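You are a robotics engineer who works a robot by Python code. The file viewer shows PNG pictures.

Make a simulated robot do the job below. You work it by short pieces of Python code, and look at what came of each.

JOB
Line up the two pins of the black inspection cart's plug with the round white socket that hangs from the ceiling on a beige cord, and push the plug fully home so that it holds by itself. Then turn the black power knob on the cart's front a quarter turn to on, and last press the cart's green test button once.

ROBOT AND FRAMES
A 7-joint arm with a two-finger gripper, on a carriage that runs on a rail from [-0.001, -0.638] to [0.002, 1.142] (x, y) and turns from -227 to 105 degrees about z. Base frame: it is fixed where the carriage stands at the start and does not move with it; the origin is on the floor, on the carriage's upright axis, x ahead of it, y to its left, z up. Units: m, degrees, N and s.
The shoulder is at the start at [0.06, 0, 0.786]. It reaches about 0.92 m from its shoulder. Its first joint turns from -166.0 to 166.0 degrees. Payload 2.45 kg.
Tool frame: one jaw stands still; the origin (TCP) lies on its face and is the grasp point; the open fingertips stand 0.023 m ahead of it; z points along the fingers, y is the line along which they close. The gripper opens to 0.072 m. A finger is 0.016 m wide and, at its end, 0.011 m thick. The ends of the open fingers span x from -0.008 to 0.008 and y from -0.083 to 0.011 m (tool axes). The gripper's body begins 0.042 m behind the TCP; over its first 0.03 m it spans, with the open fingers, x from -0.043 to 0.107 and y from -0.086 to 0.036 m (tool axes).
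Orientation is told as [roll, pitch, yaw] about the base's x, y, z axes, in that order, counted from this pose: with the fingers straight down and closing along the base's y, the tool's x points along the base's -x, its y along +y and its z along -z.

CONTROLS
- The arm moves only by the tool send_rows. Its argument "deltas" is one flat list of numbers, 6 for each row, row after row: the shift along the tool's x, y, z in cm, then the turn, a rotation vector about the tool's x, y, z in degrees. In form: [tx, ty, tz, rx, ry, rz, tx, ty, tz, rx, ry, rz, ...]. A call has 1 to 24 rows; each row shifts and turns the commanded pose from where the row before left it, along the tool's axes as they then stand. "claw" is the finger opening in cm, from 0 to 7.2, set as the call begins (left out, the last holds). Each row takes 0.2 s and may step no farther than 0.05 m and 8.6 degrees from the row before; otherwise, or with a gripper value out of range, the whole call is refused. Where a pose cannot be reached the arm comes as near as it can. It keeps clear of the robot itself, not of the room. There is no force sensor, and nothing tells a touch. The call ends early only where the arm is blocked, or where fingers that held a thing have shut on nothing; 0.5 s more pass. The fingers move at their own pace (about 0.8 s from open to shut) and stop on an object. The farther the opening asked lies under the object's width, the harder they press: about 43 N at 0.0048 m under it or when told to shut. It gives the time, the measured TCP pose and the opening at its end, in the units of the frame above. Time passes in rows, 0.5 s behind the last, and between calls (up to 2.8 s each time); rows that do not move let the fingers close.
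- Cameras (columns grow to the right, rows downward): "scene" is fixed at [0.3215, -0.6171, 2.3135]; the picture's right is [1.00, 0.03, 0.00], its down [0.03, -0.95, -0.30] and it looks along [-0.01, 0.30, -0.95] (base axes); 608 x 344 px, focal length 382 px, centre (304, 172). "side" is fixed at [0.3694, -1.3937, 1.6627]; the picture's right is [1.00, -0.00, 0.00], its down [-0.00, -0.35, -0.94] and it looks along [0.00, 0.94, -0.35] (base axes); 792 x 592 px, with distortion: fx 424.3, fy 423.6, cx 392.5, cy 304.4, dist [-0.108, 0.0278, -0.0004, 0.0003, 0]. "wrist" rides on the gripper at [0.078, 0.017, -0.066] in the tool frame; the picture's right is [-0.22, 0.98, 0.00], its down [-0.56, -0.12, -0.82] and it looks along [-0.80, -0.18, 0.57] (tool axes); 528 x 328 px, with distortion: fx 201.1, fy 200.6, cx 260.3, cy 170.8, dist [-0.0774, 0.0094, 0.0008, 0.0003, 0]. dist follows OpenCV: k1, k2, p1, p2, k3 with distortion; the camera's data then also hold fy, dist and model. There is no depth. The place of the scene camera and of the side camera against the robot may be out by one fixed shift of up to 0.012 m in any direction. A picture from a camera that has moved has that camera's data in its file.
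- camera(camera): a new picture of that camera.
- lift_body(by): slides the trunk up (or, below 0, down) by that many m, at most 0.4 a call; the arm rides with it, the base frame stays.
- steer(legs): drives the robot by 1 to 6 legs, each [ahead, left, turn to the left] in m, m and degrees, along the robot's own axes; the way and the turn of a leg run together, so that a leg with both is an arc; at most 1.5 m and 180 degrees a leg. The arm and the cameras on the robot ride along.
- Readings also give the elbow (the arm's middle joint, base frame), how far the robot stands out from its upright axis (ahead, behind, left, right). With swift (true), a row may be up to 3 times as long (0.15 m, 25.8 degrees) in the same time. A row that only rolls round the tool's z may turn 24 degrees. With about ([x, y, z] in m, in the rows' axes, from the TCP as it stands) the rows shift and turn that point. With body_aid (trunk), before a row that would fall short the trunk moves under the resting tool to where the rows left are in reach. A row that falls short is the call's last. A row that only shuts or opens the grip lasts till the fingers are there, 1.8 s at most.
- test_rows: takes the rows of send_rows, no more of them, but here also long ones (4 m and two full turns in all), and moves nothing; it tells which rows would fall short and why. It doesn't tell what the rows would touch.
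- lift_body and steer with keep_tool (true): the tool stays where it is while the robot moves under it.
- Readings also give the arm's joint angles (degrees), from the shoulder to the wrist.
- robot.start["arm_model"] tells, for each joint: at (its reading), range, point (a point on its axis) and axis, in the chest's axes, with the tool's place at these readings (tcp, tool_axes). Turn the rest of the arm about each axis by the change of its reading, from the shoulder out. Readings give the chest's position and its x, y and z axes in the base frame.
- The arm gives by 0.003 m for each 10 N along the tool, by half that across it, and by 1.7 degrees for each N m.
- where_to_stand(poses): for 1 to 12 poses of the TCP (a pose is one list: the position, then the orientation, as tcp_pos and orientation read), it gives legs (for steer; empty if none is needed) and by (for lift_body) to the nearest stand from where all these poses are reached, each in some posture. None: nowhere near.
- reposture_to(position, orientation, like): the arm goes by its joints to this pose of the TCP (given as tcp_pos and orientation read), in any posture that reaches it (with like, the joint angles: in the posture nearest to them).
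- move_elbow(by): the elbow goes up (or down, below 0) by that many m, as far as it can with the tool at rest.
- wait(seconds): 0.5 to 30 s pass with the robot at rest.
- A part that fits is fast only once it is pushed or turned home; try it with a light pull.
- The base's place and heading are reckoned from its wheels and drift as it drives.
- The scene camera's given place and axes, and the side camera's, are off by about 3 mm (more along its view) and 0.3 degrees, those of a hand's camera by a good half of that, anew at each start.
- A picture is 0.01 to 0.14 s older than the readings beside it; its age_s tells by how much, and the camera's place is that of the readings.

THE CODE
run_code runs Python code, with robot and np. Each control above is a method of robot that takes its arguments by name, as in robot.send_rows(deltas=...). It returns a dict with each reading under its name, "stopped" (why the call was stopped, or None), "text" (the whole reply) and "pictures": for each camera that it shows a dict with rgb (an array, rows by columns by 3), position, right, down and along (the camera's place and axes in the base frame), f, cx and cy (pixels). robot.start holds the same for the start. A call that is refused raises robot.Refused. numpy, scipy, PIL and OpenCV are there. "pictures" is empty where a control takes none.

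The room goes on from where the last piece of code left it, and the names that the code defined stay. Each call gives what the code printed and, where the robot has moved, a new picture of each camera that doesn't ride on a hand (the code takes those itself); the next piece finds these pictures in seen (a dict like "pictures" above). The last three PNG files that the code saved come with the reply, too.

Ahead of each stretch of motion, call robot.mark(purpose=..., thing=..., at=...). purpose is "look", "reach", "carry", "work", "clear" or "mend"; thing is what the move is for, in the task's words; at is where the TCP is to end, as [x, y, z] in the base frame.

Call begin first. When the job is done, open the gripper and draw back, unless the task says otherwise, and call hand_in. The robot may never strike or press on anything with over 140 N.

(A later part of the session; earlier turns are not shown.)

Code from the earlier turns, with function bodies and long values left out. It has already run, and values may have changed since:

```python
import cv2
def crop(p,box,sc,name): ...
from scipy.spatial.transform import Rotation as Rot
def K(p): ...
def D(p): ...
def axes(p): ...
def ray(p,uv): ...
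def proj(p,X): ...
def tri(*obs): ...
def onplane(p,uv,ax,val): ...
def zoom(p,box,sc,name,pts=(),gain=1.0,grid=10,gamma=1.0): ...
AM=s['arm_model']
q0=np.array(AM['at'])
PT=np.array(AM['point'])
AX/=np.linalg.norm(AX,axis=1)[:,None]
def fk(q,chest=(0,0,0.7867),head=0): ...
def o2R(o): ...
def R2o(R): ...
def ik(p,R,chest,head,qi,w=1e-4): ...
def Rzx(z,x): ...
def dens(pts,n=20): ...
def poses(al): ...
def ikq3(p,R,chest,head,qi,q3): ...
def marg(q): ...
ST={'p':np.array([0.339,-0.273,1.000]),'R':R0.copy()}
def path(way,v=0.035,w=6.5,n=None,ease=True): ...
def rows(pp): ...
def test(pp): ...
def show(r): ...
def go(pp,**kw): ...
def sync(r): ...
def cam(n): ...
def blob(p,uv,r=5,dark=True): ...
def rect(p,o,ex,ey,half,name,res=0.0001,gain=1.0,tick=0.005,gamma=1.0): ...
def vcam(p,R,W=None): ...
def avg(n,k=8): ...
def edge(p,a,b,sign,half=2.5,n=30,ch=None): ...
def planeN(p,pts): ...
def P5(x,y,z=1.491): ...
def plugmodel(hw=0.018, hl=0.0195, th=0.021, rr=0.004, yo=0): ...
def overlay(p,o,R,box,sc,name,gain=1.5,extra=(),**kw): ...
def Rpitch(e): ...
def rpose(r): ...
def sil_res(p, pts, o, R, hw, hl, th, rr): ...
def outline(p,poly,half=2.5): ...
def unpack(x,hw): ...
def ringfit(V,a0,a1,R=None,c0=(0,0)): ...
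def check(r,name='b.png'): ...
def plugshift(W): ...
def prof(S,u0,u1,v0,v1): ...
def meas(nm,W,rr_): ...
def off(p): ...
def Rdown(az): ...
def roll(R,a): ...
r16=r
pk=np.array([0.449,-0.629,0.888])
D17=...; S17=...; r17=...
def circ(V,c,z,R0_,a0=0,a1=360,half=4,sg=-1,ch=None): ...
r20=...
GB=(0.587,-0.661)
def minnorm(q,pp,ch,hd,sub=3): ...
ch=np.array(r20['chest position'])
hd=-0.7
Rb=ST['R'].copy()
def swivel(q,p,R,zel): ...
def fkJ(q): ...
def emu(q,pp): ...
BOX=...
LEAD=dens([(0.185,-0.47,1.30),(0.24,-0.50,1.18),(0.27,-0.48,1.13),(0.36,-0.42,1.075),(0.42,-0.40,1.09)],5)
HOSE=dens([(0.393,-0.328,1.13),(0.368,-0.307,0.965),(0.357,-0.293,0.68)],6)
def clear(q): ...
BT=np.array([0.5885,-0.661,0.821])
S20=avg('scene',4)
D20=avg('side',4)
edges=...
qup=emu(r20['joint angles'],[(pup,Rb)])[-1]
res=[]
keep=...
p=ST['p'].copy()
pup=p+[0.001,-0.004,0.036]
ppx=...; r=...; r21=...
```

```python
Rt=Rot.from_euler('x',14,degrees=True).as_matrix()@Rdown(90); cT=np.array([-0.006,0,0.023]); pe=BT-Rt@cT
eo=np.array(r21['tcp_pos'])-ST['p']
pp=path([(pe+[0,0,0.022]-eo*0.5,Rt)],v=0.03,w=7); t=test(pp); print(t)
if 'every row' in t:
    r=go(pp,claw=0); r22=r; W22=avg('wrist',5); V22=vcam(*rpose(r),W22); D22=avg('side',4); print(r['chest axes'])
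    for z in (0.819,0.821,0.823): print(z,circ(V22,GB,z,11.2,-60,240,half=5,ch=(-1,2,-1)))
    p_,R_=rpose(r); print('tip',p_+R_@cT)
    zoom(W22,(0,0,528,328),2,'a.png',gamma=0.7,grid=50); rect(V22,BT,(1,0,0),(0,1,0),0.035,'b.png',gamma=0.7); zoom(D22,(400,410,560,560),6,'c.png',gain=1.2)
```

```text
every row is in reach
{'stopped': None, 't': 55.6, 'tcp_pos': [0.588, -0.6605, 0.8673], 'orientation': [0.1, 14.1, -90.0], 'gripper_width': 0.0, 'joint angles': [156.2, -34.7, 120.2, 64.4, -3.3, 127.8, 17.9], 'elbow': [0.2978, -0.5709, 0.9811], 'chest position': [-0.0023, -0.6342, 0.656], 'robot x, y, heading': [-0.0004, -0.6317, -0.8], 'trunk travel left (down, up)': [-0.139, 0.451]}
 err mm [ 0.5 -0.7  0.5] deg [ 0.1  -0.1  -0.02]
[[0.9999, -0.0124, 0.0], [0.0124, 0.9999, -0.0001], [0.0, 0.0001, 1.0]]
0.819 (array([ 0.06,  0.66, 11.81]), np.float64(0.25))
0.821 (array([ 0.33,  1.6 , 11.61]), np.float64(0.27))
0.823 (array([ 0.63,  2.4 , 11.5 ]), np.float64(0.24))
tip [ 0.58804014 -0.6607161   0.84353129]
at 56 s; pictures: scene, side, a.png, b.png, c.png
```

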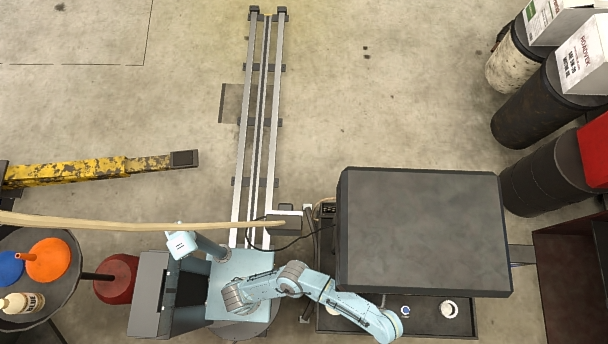

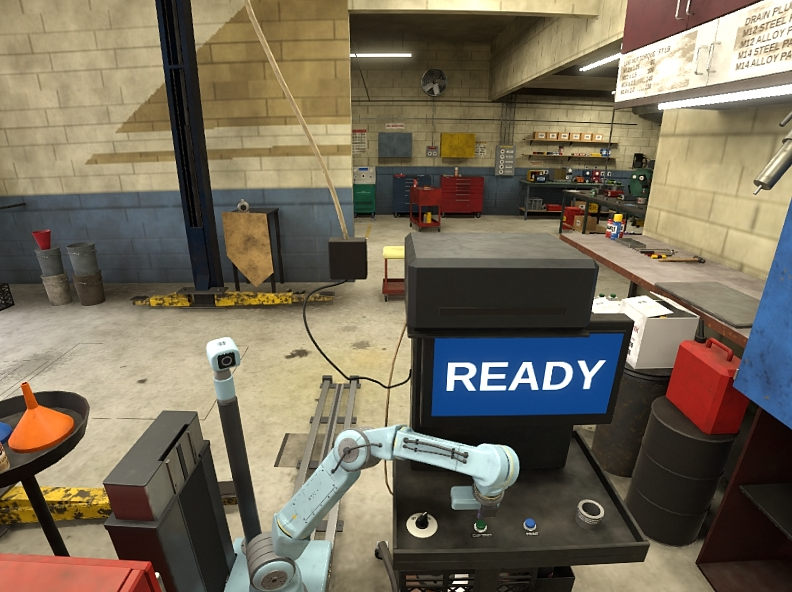

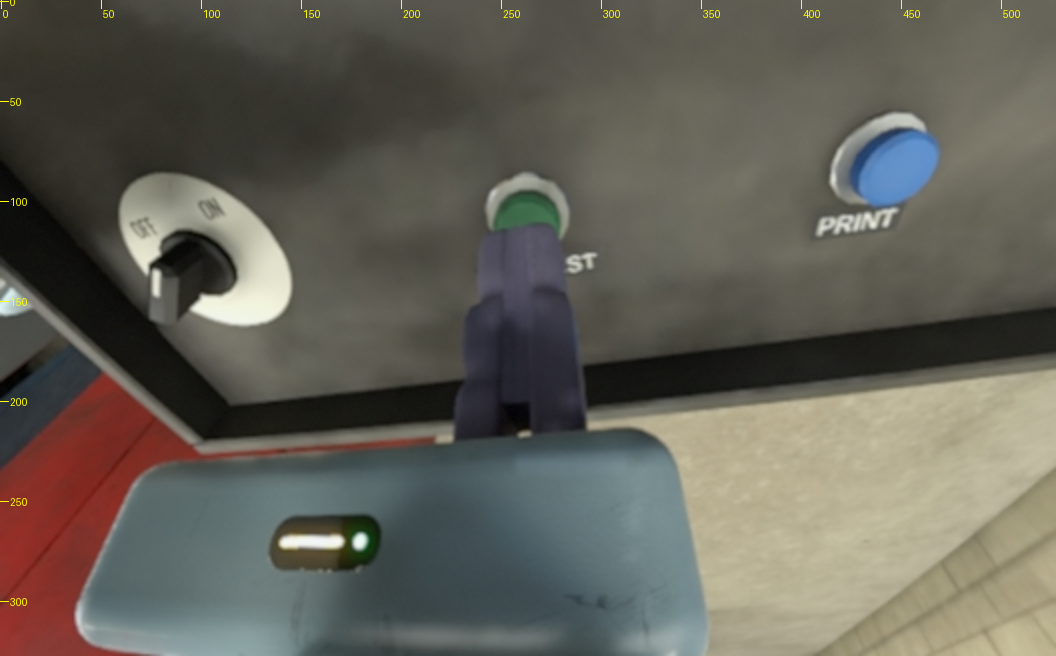

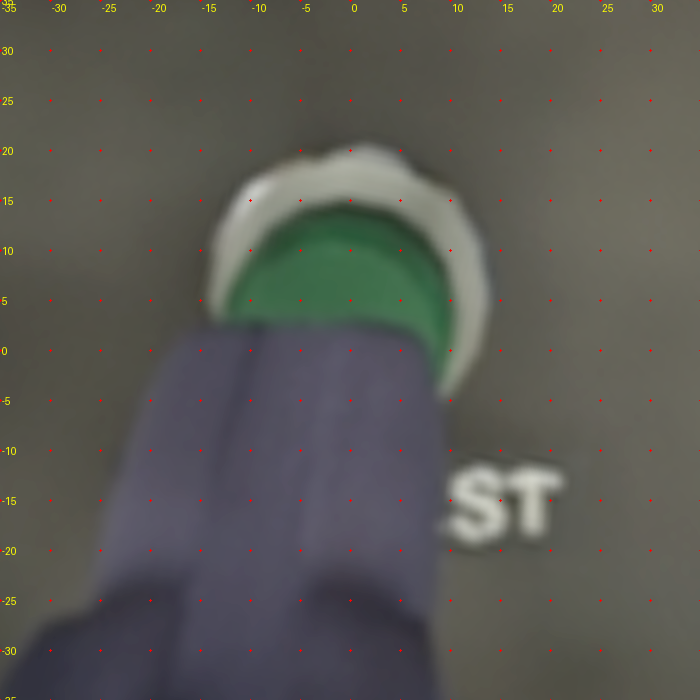

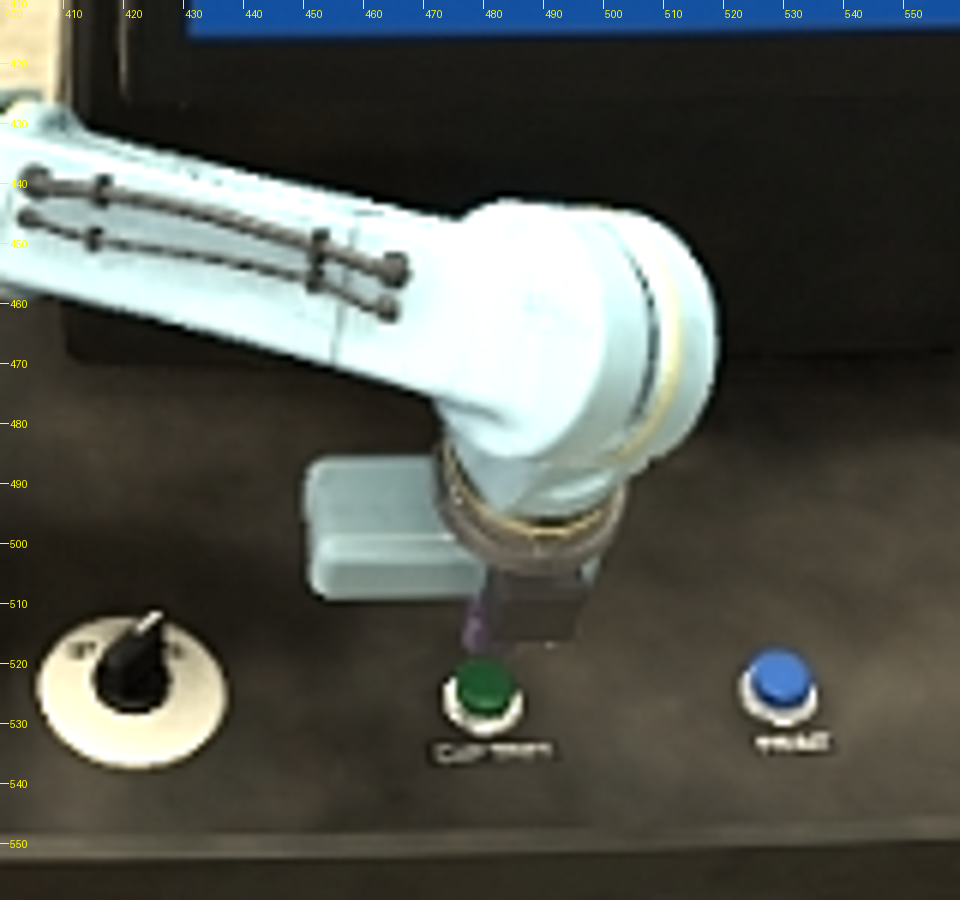

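```python
robot.mark(purpose='work',thing="the green test button",at=[0.5875,-0.6605,0.840])
pb0=ST['p'].copy()
r=go([(pb0+[-0.0005,0,-d],Rt) for d in (0.008,0.016,0.022,0.027,0.031)]); r23=r; print(r['chest axes'])
p_,R_=rpose(r); print('tip',p_+R_@cT); W23=avg('wrist',3); zoom(W23,(200,70,330,170),8,'a.png',gamma=0.7)
```

```text
{'stopped': None, 't': 56.9, 'tcp_pos': [0.5871, -0.6604, 0.845], 'orientation': [0.8, 14.3, -89.9], 'gripper_width': 0.0, 'joint angles': [152.6, -36.8, 114.1, 69.6, 2.4, 124.1, 15.8], 'elbow': [0.3013, -0.5516, 0.9728], 'chest position': [-0.0027, -0.6341, 0.6565], 'robot x, y, heading': [-0.0004, -0.6317, -0.8], 'trunk travel left (down, up)': [-0.139, 0.451]}
 err mm [ 0.1 -0.6  9.2] deg [ 0.3  -0.78 -0.1 ]
[[0.9999, -0.0123, 0.0009], [0.0123, 0.9999, -0.0001], [-0.0009, 0.0001, 1.0]]
tip [ 0.58742136 -0.66053311  0.82123282]
at 57 s; pictures: scene, side, a.png
```

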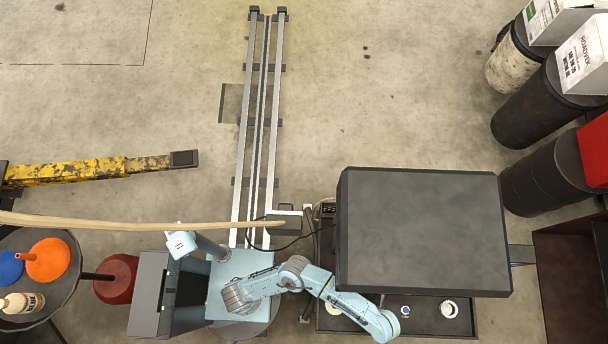

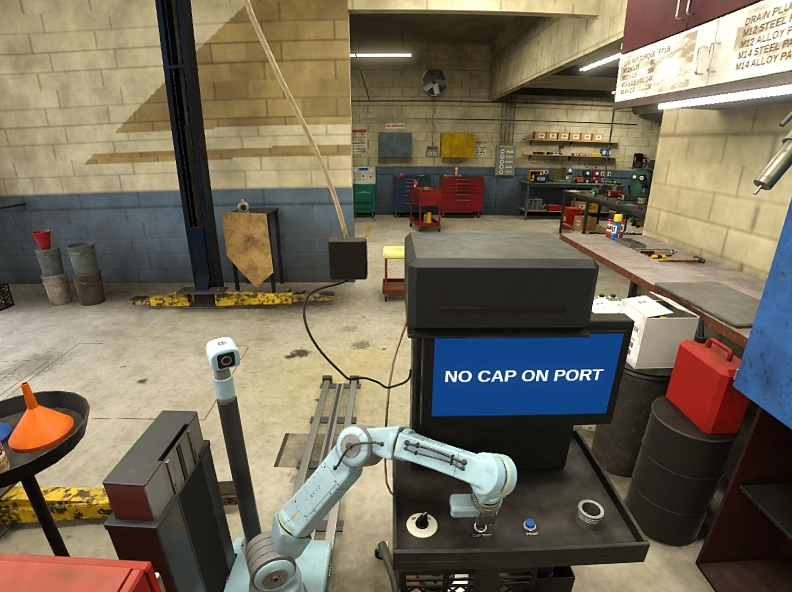

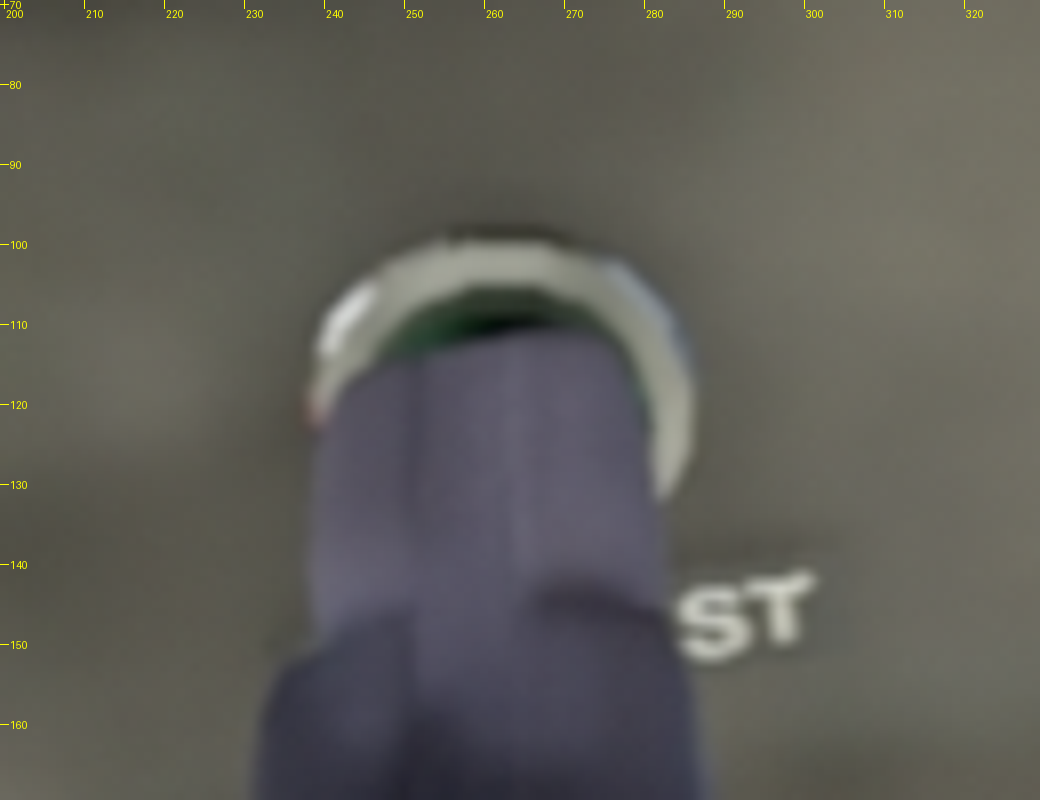

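```python
p=ST['p'].copy(); up=[(p+[0,0,d],Rt) for d in (0.012,0.03)]
pend=np.array([0.515,-0.685,0.945])
keep=dict(ST); ST['p']=up[-1][0]; back=path([(pend,Rt)],v=0.03); ST.update(keep)
qs=emu(r23['joint angles'],up+back); cl=[clear(q) for q in qs]; m={k:round(float(min(c_[k] for c_ in cl)),3) for k in cl[0]}; t=test(up+back); print(m,qs[-1].round(0),t)
robot.mark(purpose='clear',thing="the green test button",at=[float(x) for x in pend])
r=go(up)
if 'every row' in t and min(m.values())>0.025:
    r=go(back,claw=7.2)
SE=avg('scene',5);DE=avg('side',4);WE=avg('wrist',3)
print(prof(SE,287,291,198,216)); zoom(SE,(230,175,345,260),8,'a.png',gain=1.2); zoom(DE,(390,490,620,560),5,'b.png'); zoom(WE,(0,0,528,328),2,'c.png',gamma=0.7,grid=50)
```

```text
{'tower': 0.072, 'monitor': 0.028, 'tray': 0.08, 'hood': 0.122, 'lead': 0.081, 'hose': 0.183} [155. -24. 119.  65. -19. 140.  10.] every row is in reach
{'stopped': None, 't': 57.8, 'tcp_pos': [0.5869, -0.6602, 0.8659], 'orientation': [0.1, 14.1, -90.2], 'gripper_width': 0.0, 'joint angles': [154.4, -36.1, 115.6, 65.1, -2.0, 129.6, 15.0], 'elbow': [0.3009, -0.5612, 0.9713], 'chest position': [-0.0023, -0.6342, 0.6561], 'robot x, y, heading': [-0.0004, -0.6317, -0.8], 'trunk travel left (down, up)': [-0.139, 0.451]}
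 err mm [-0.1 -0.4  0.1] deg [ 0.1  -0.1  -0.22]
{'stopped': None, 't': 59.2, 'tcp_pos': [0.515, -0.6852, 0.9458], 'orientation': [0.2, 14.1, -90.0], 'gripper_width': 0.0715, 'joint angles': [153.9, -24.8, 116.8, 64.8, -18.6, 140.2, 9.0], 'elbow': [0.244, -0.5849, 1.0188], 'chest position': [-0.0023, -0.6342, 0.6561], 'robot x, y, heading': [-0.0004, -0.6317, -0.8], 'trunk travel left (down, up)': [-0.139, 0.451]}
 err mm [ 0.  -0.2  0.8] deg [ 0.1  -0.19 -0.05]
[147. 148. 149. 147. 155.  80.  69. 123. 119. 119. 121. 116. 130. 251.
 253. 252. 244.  85.]
at 59 s; pictures: scene, side, a.png, b.png, c.png
```

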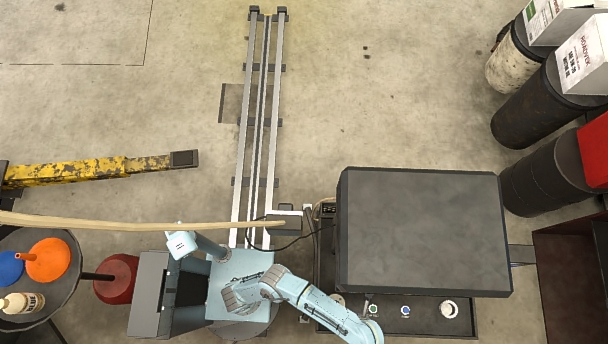

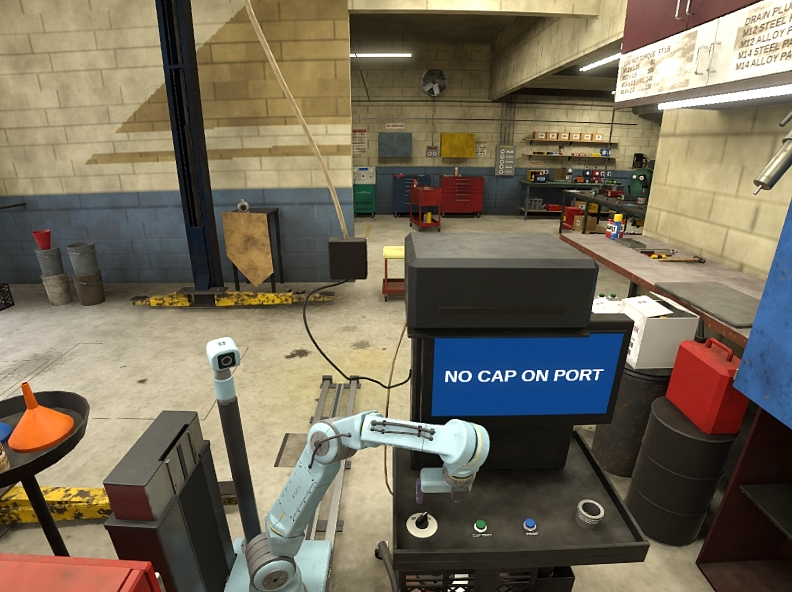

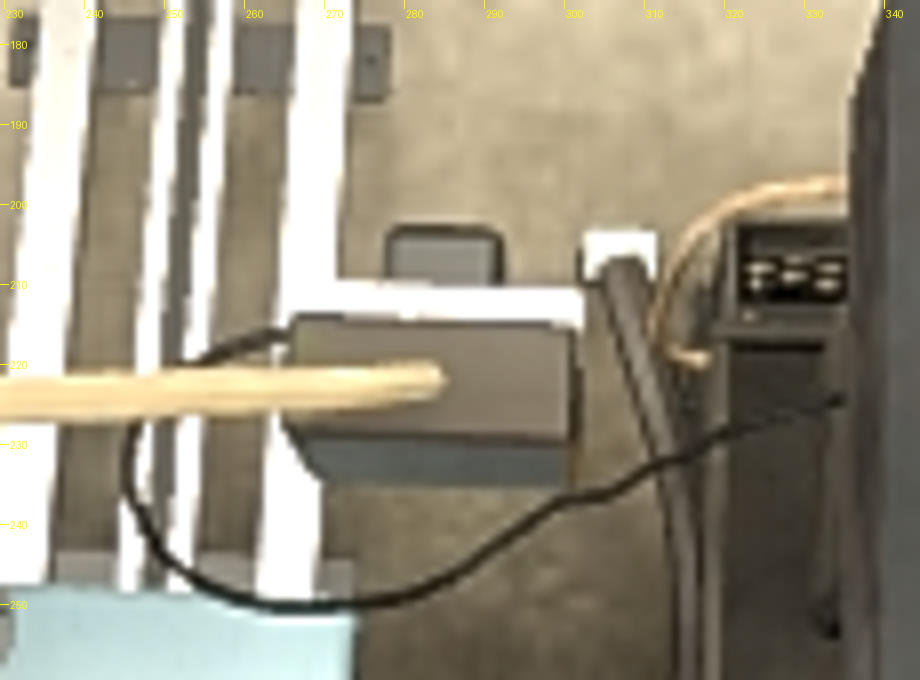

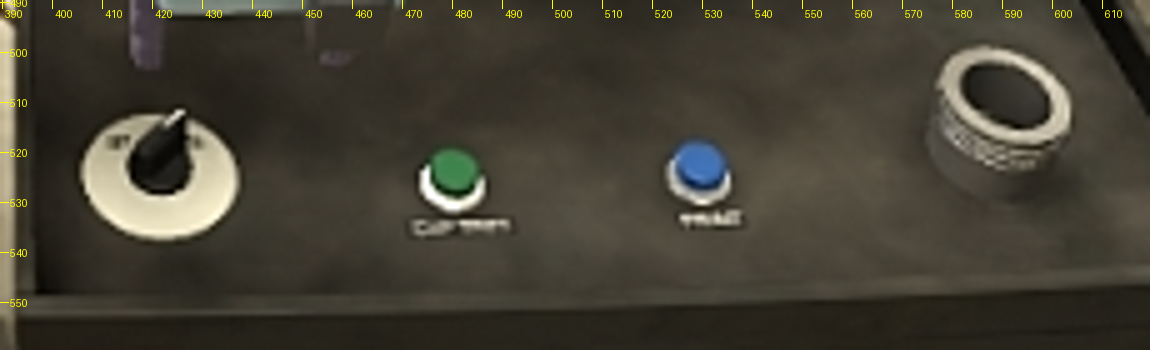

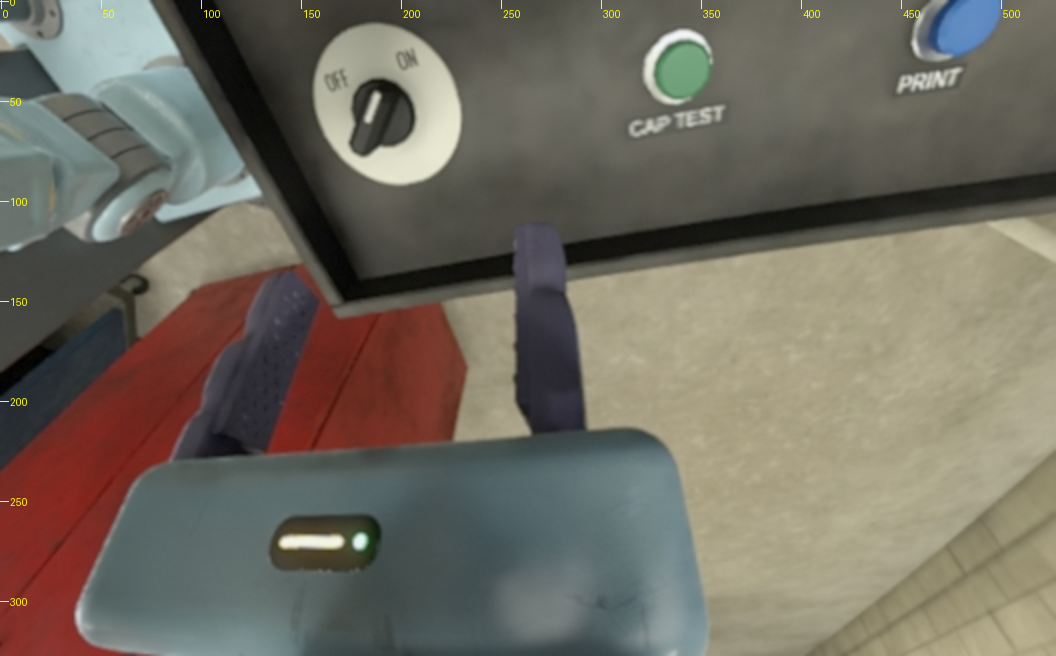

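Request:
hand_in()

```text
Handed in.
```

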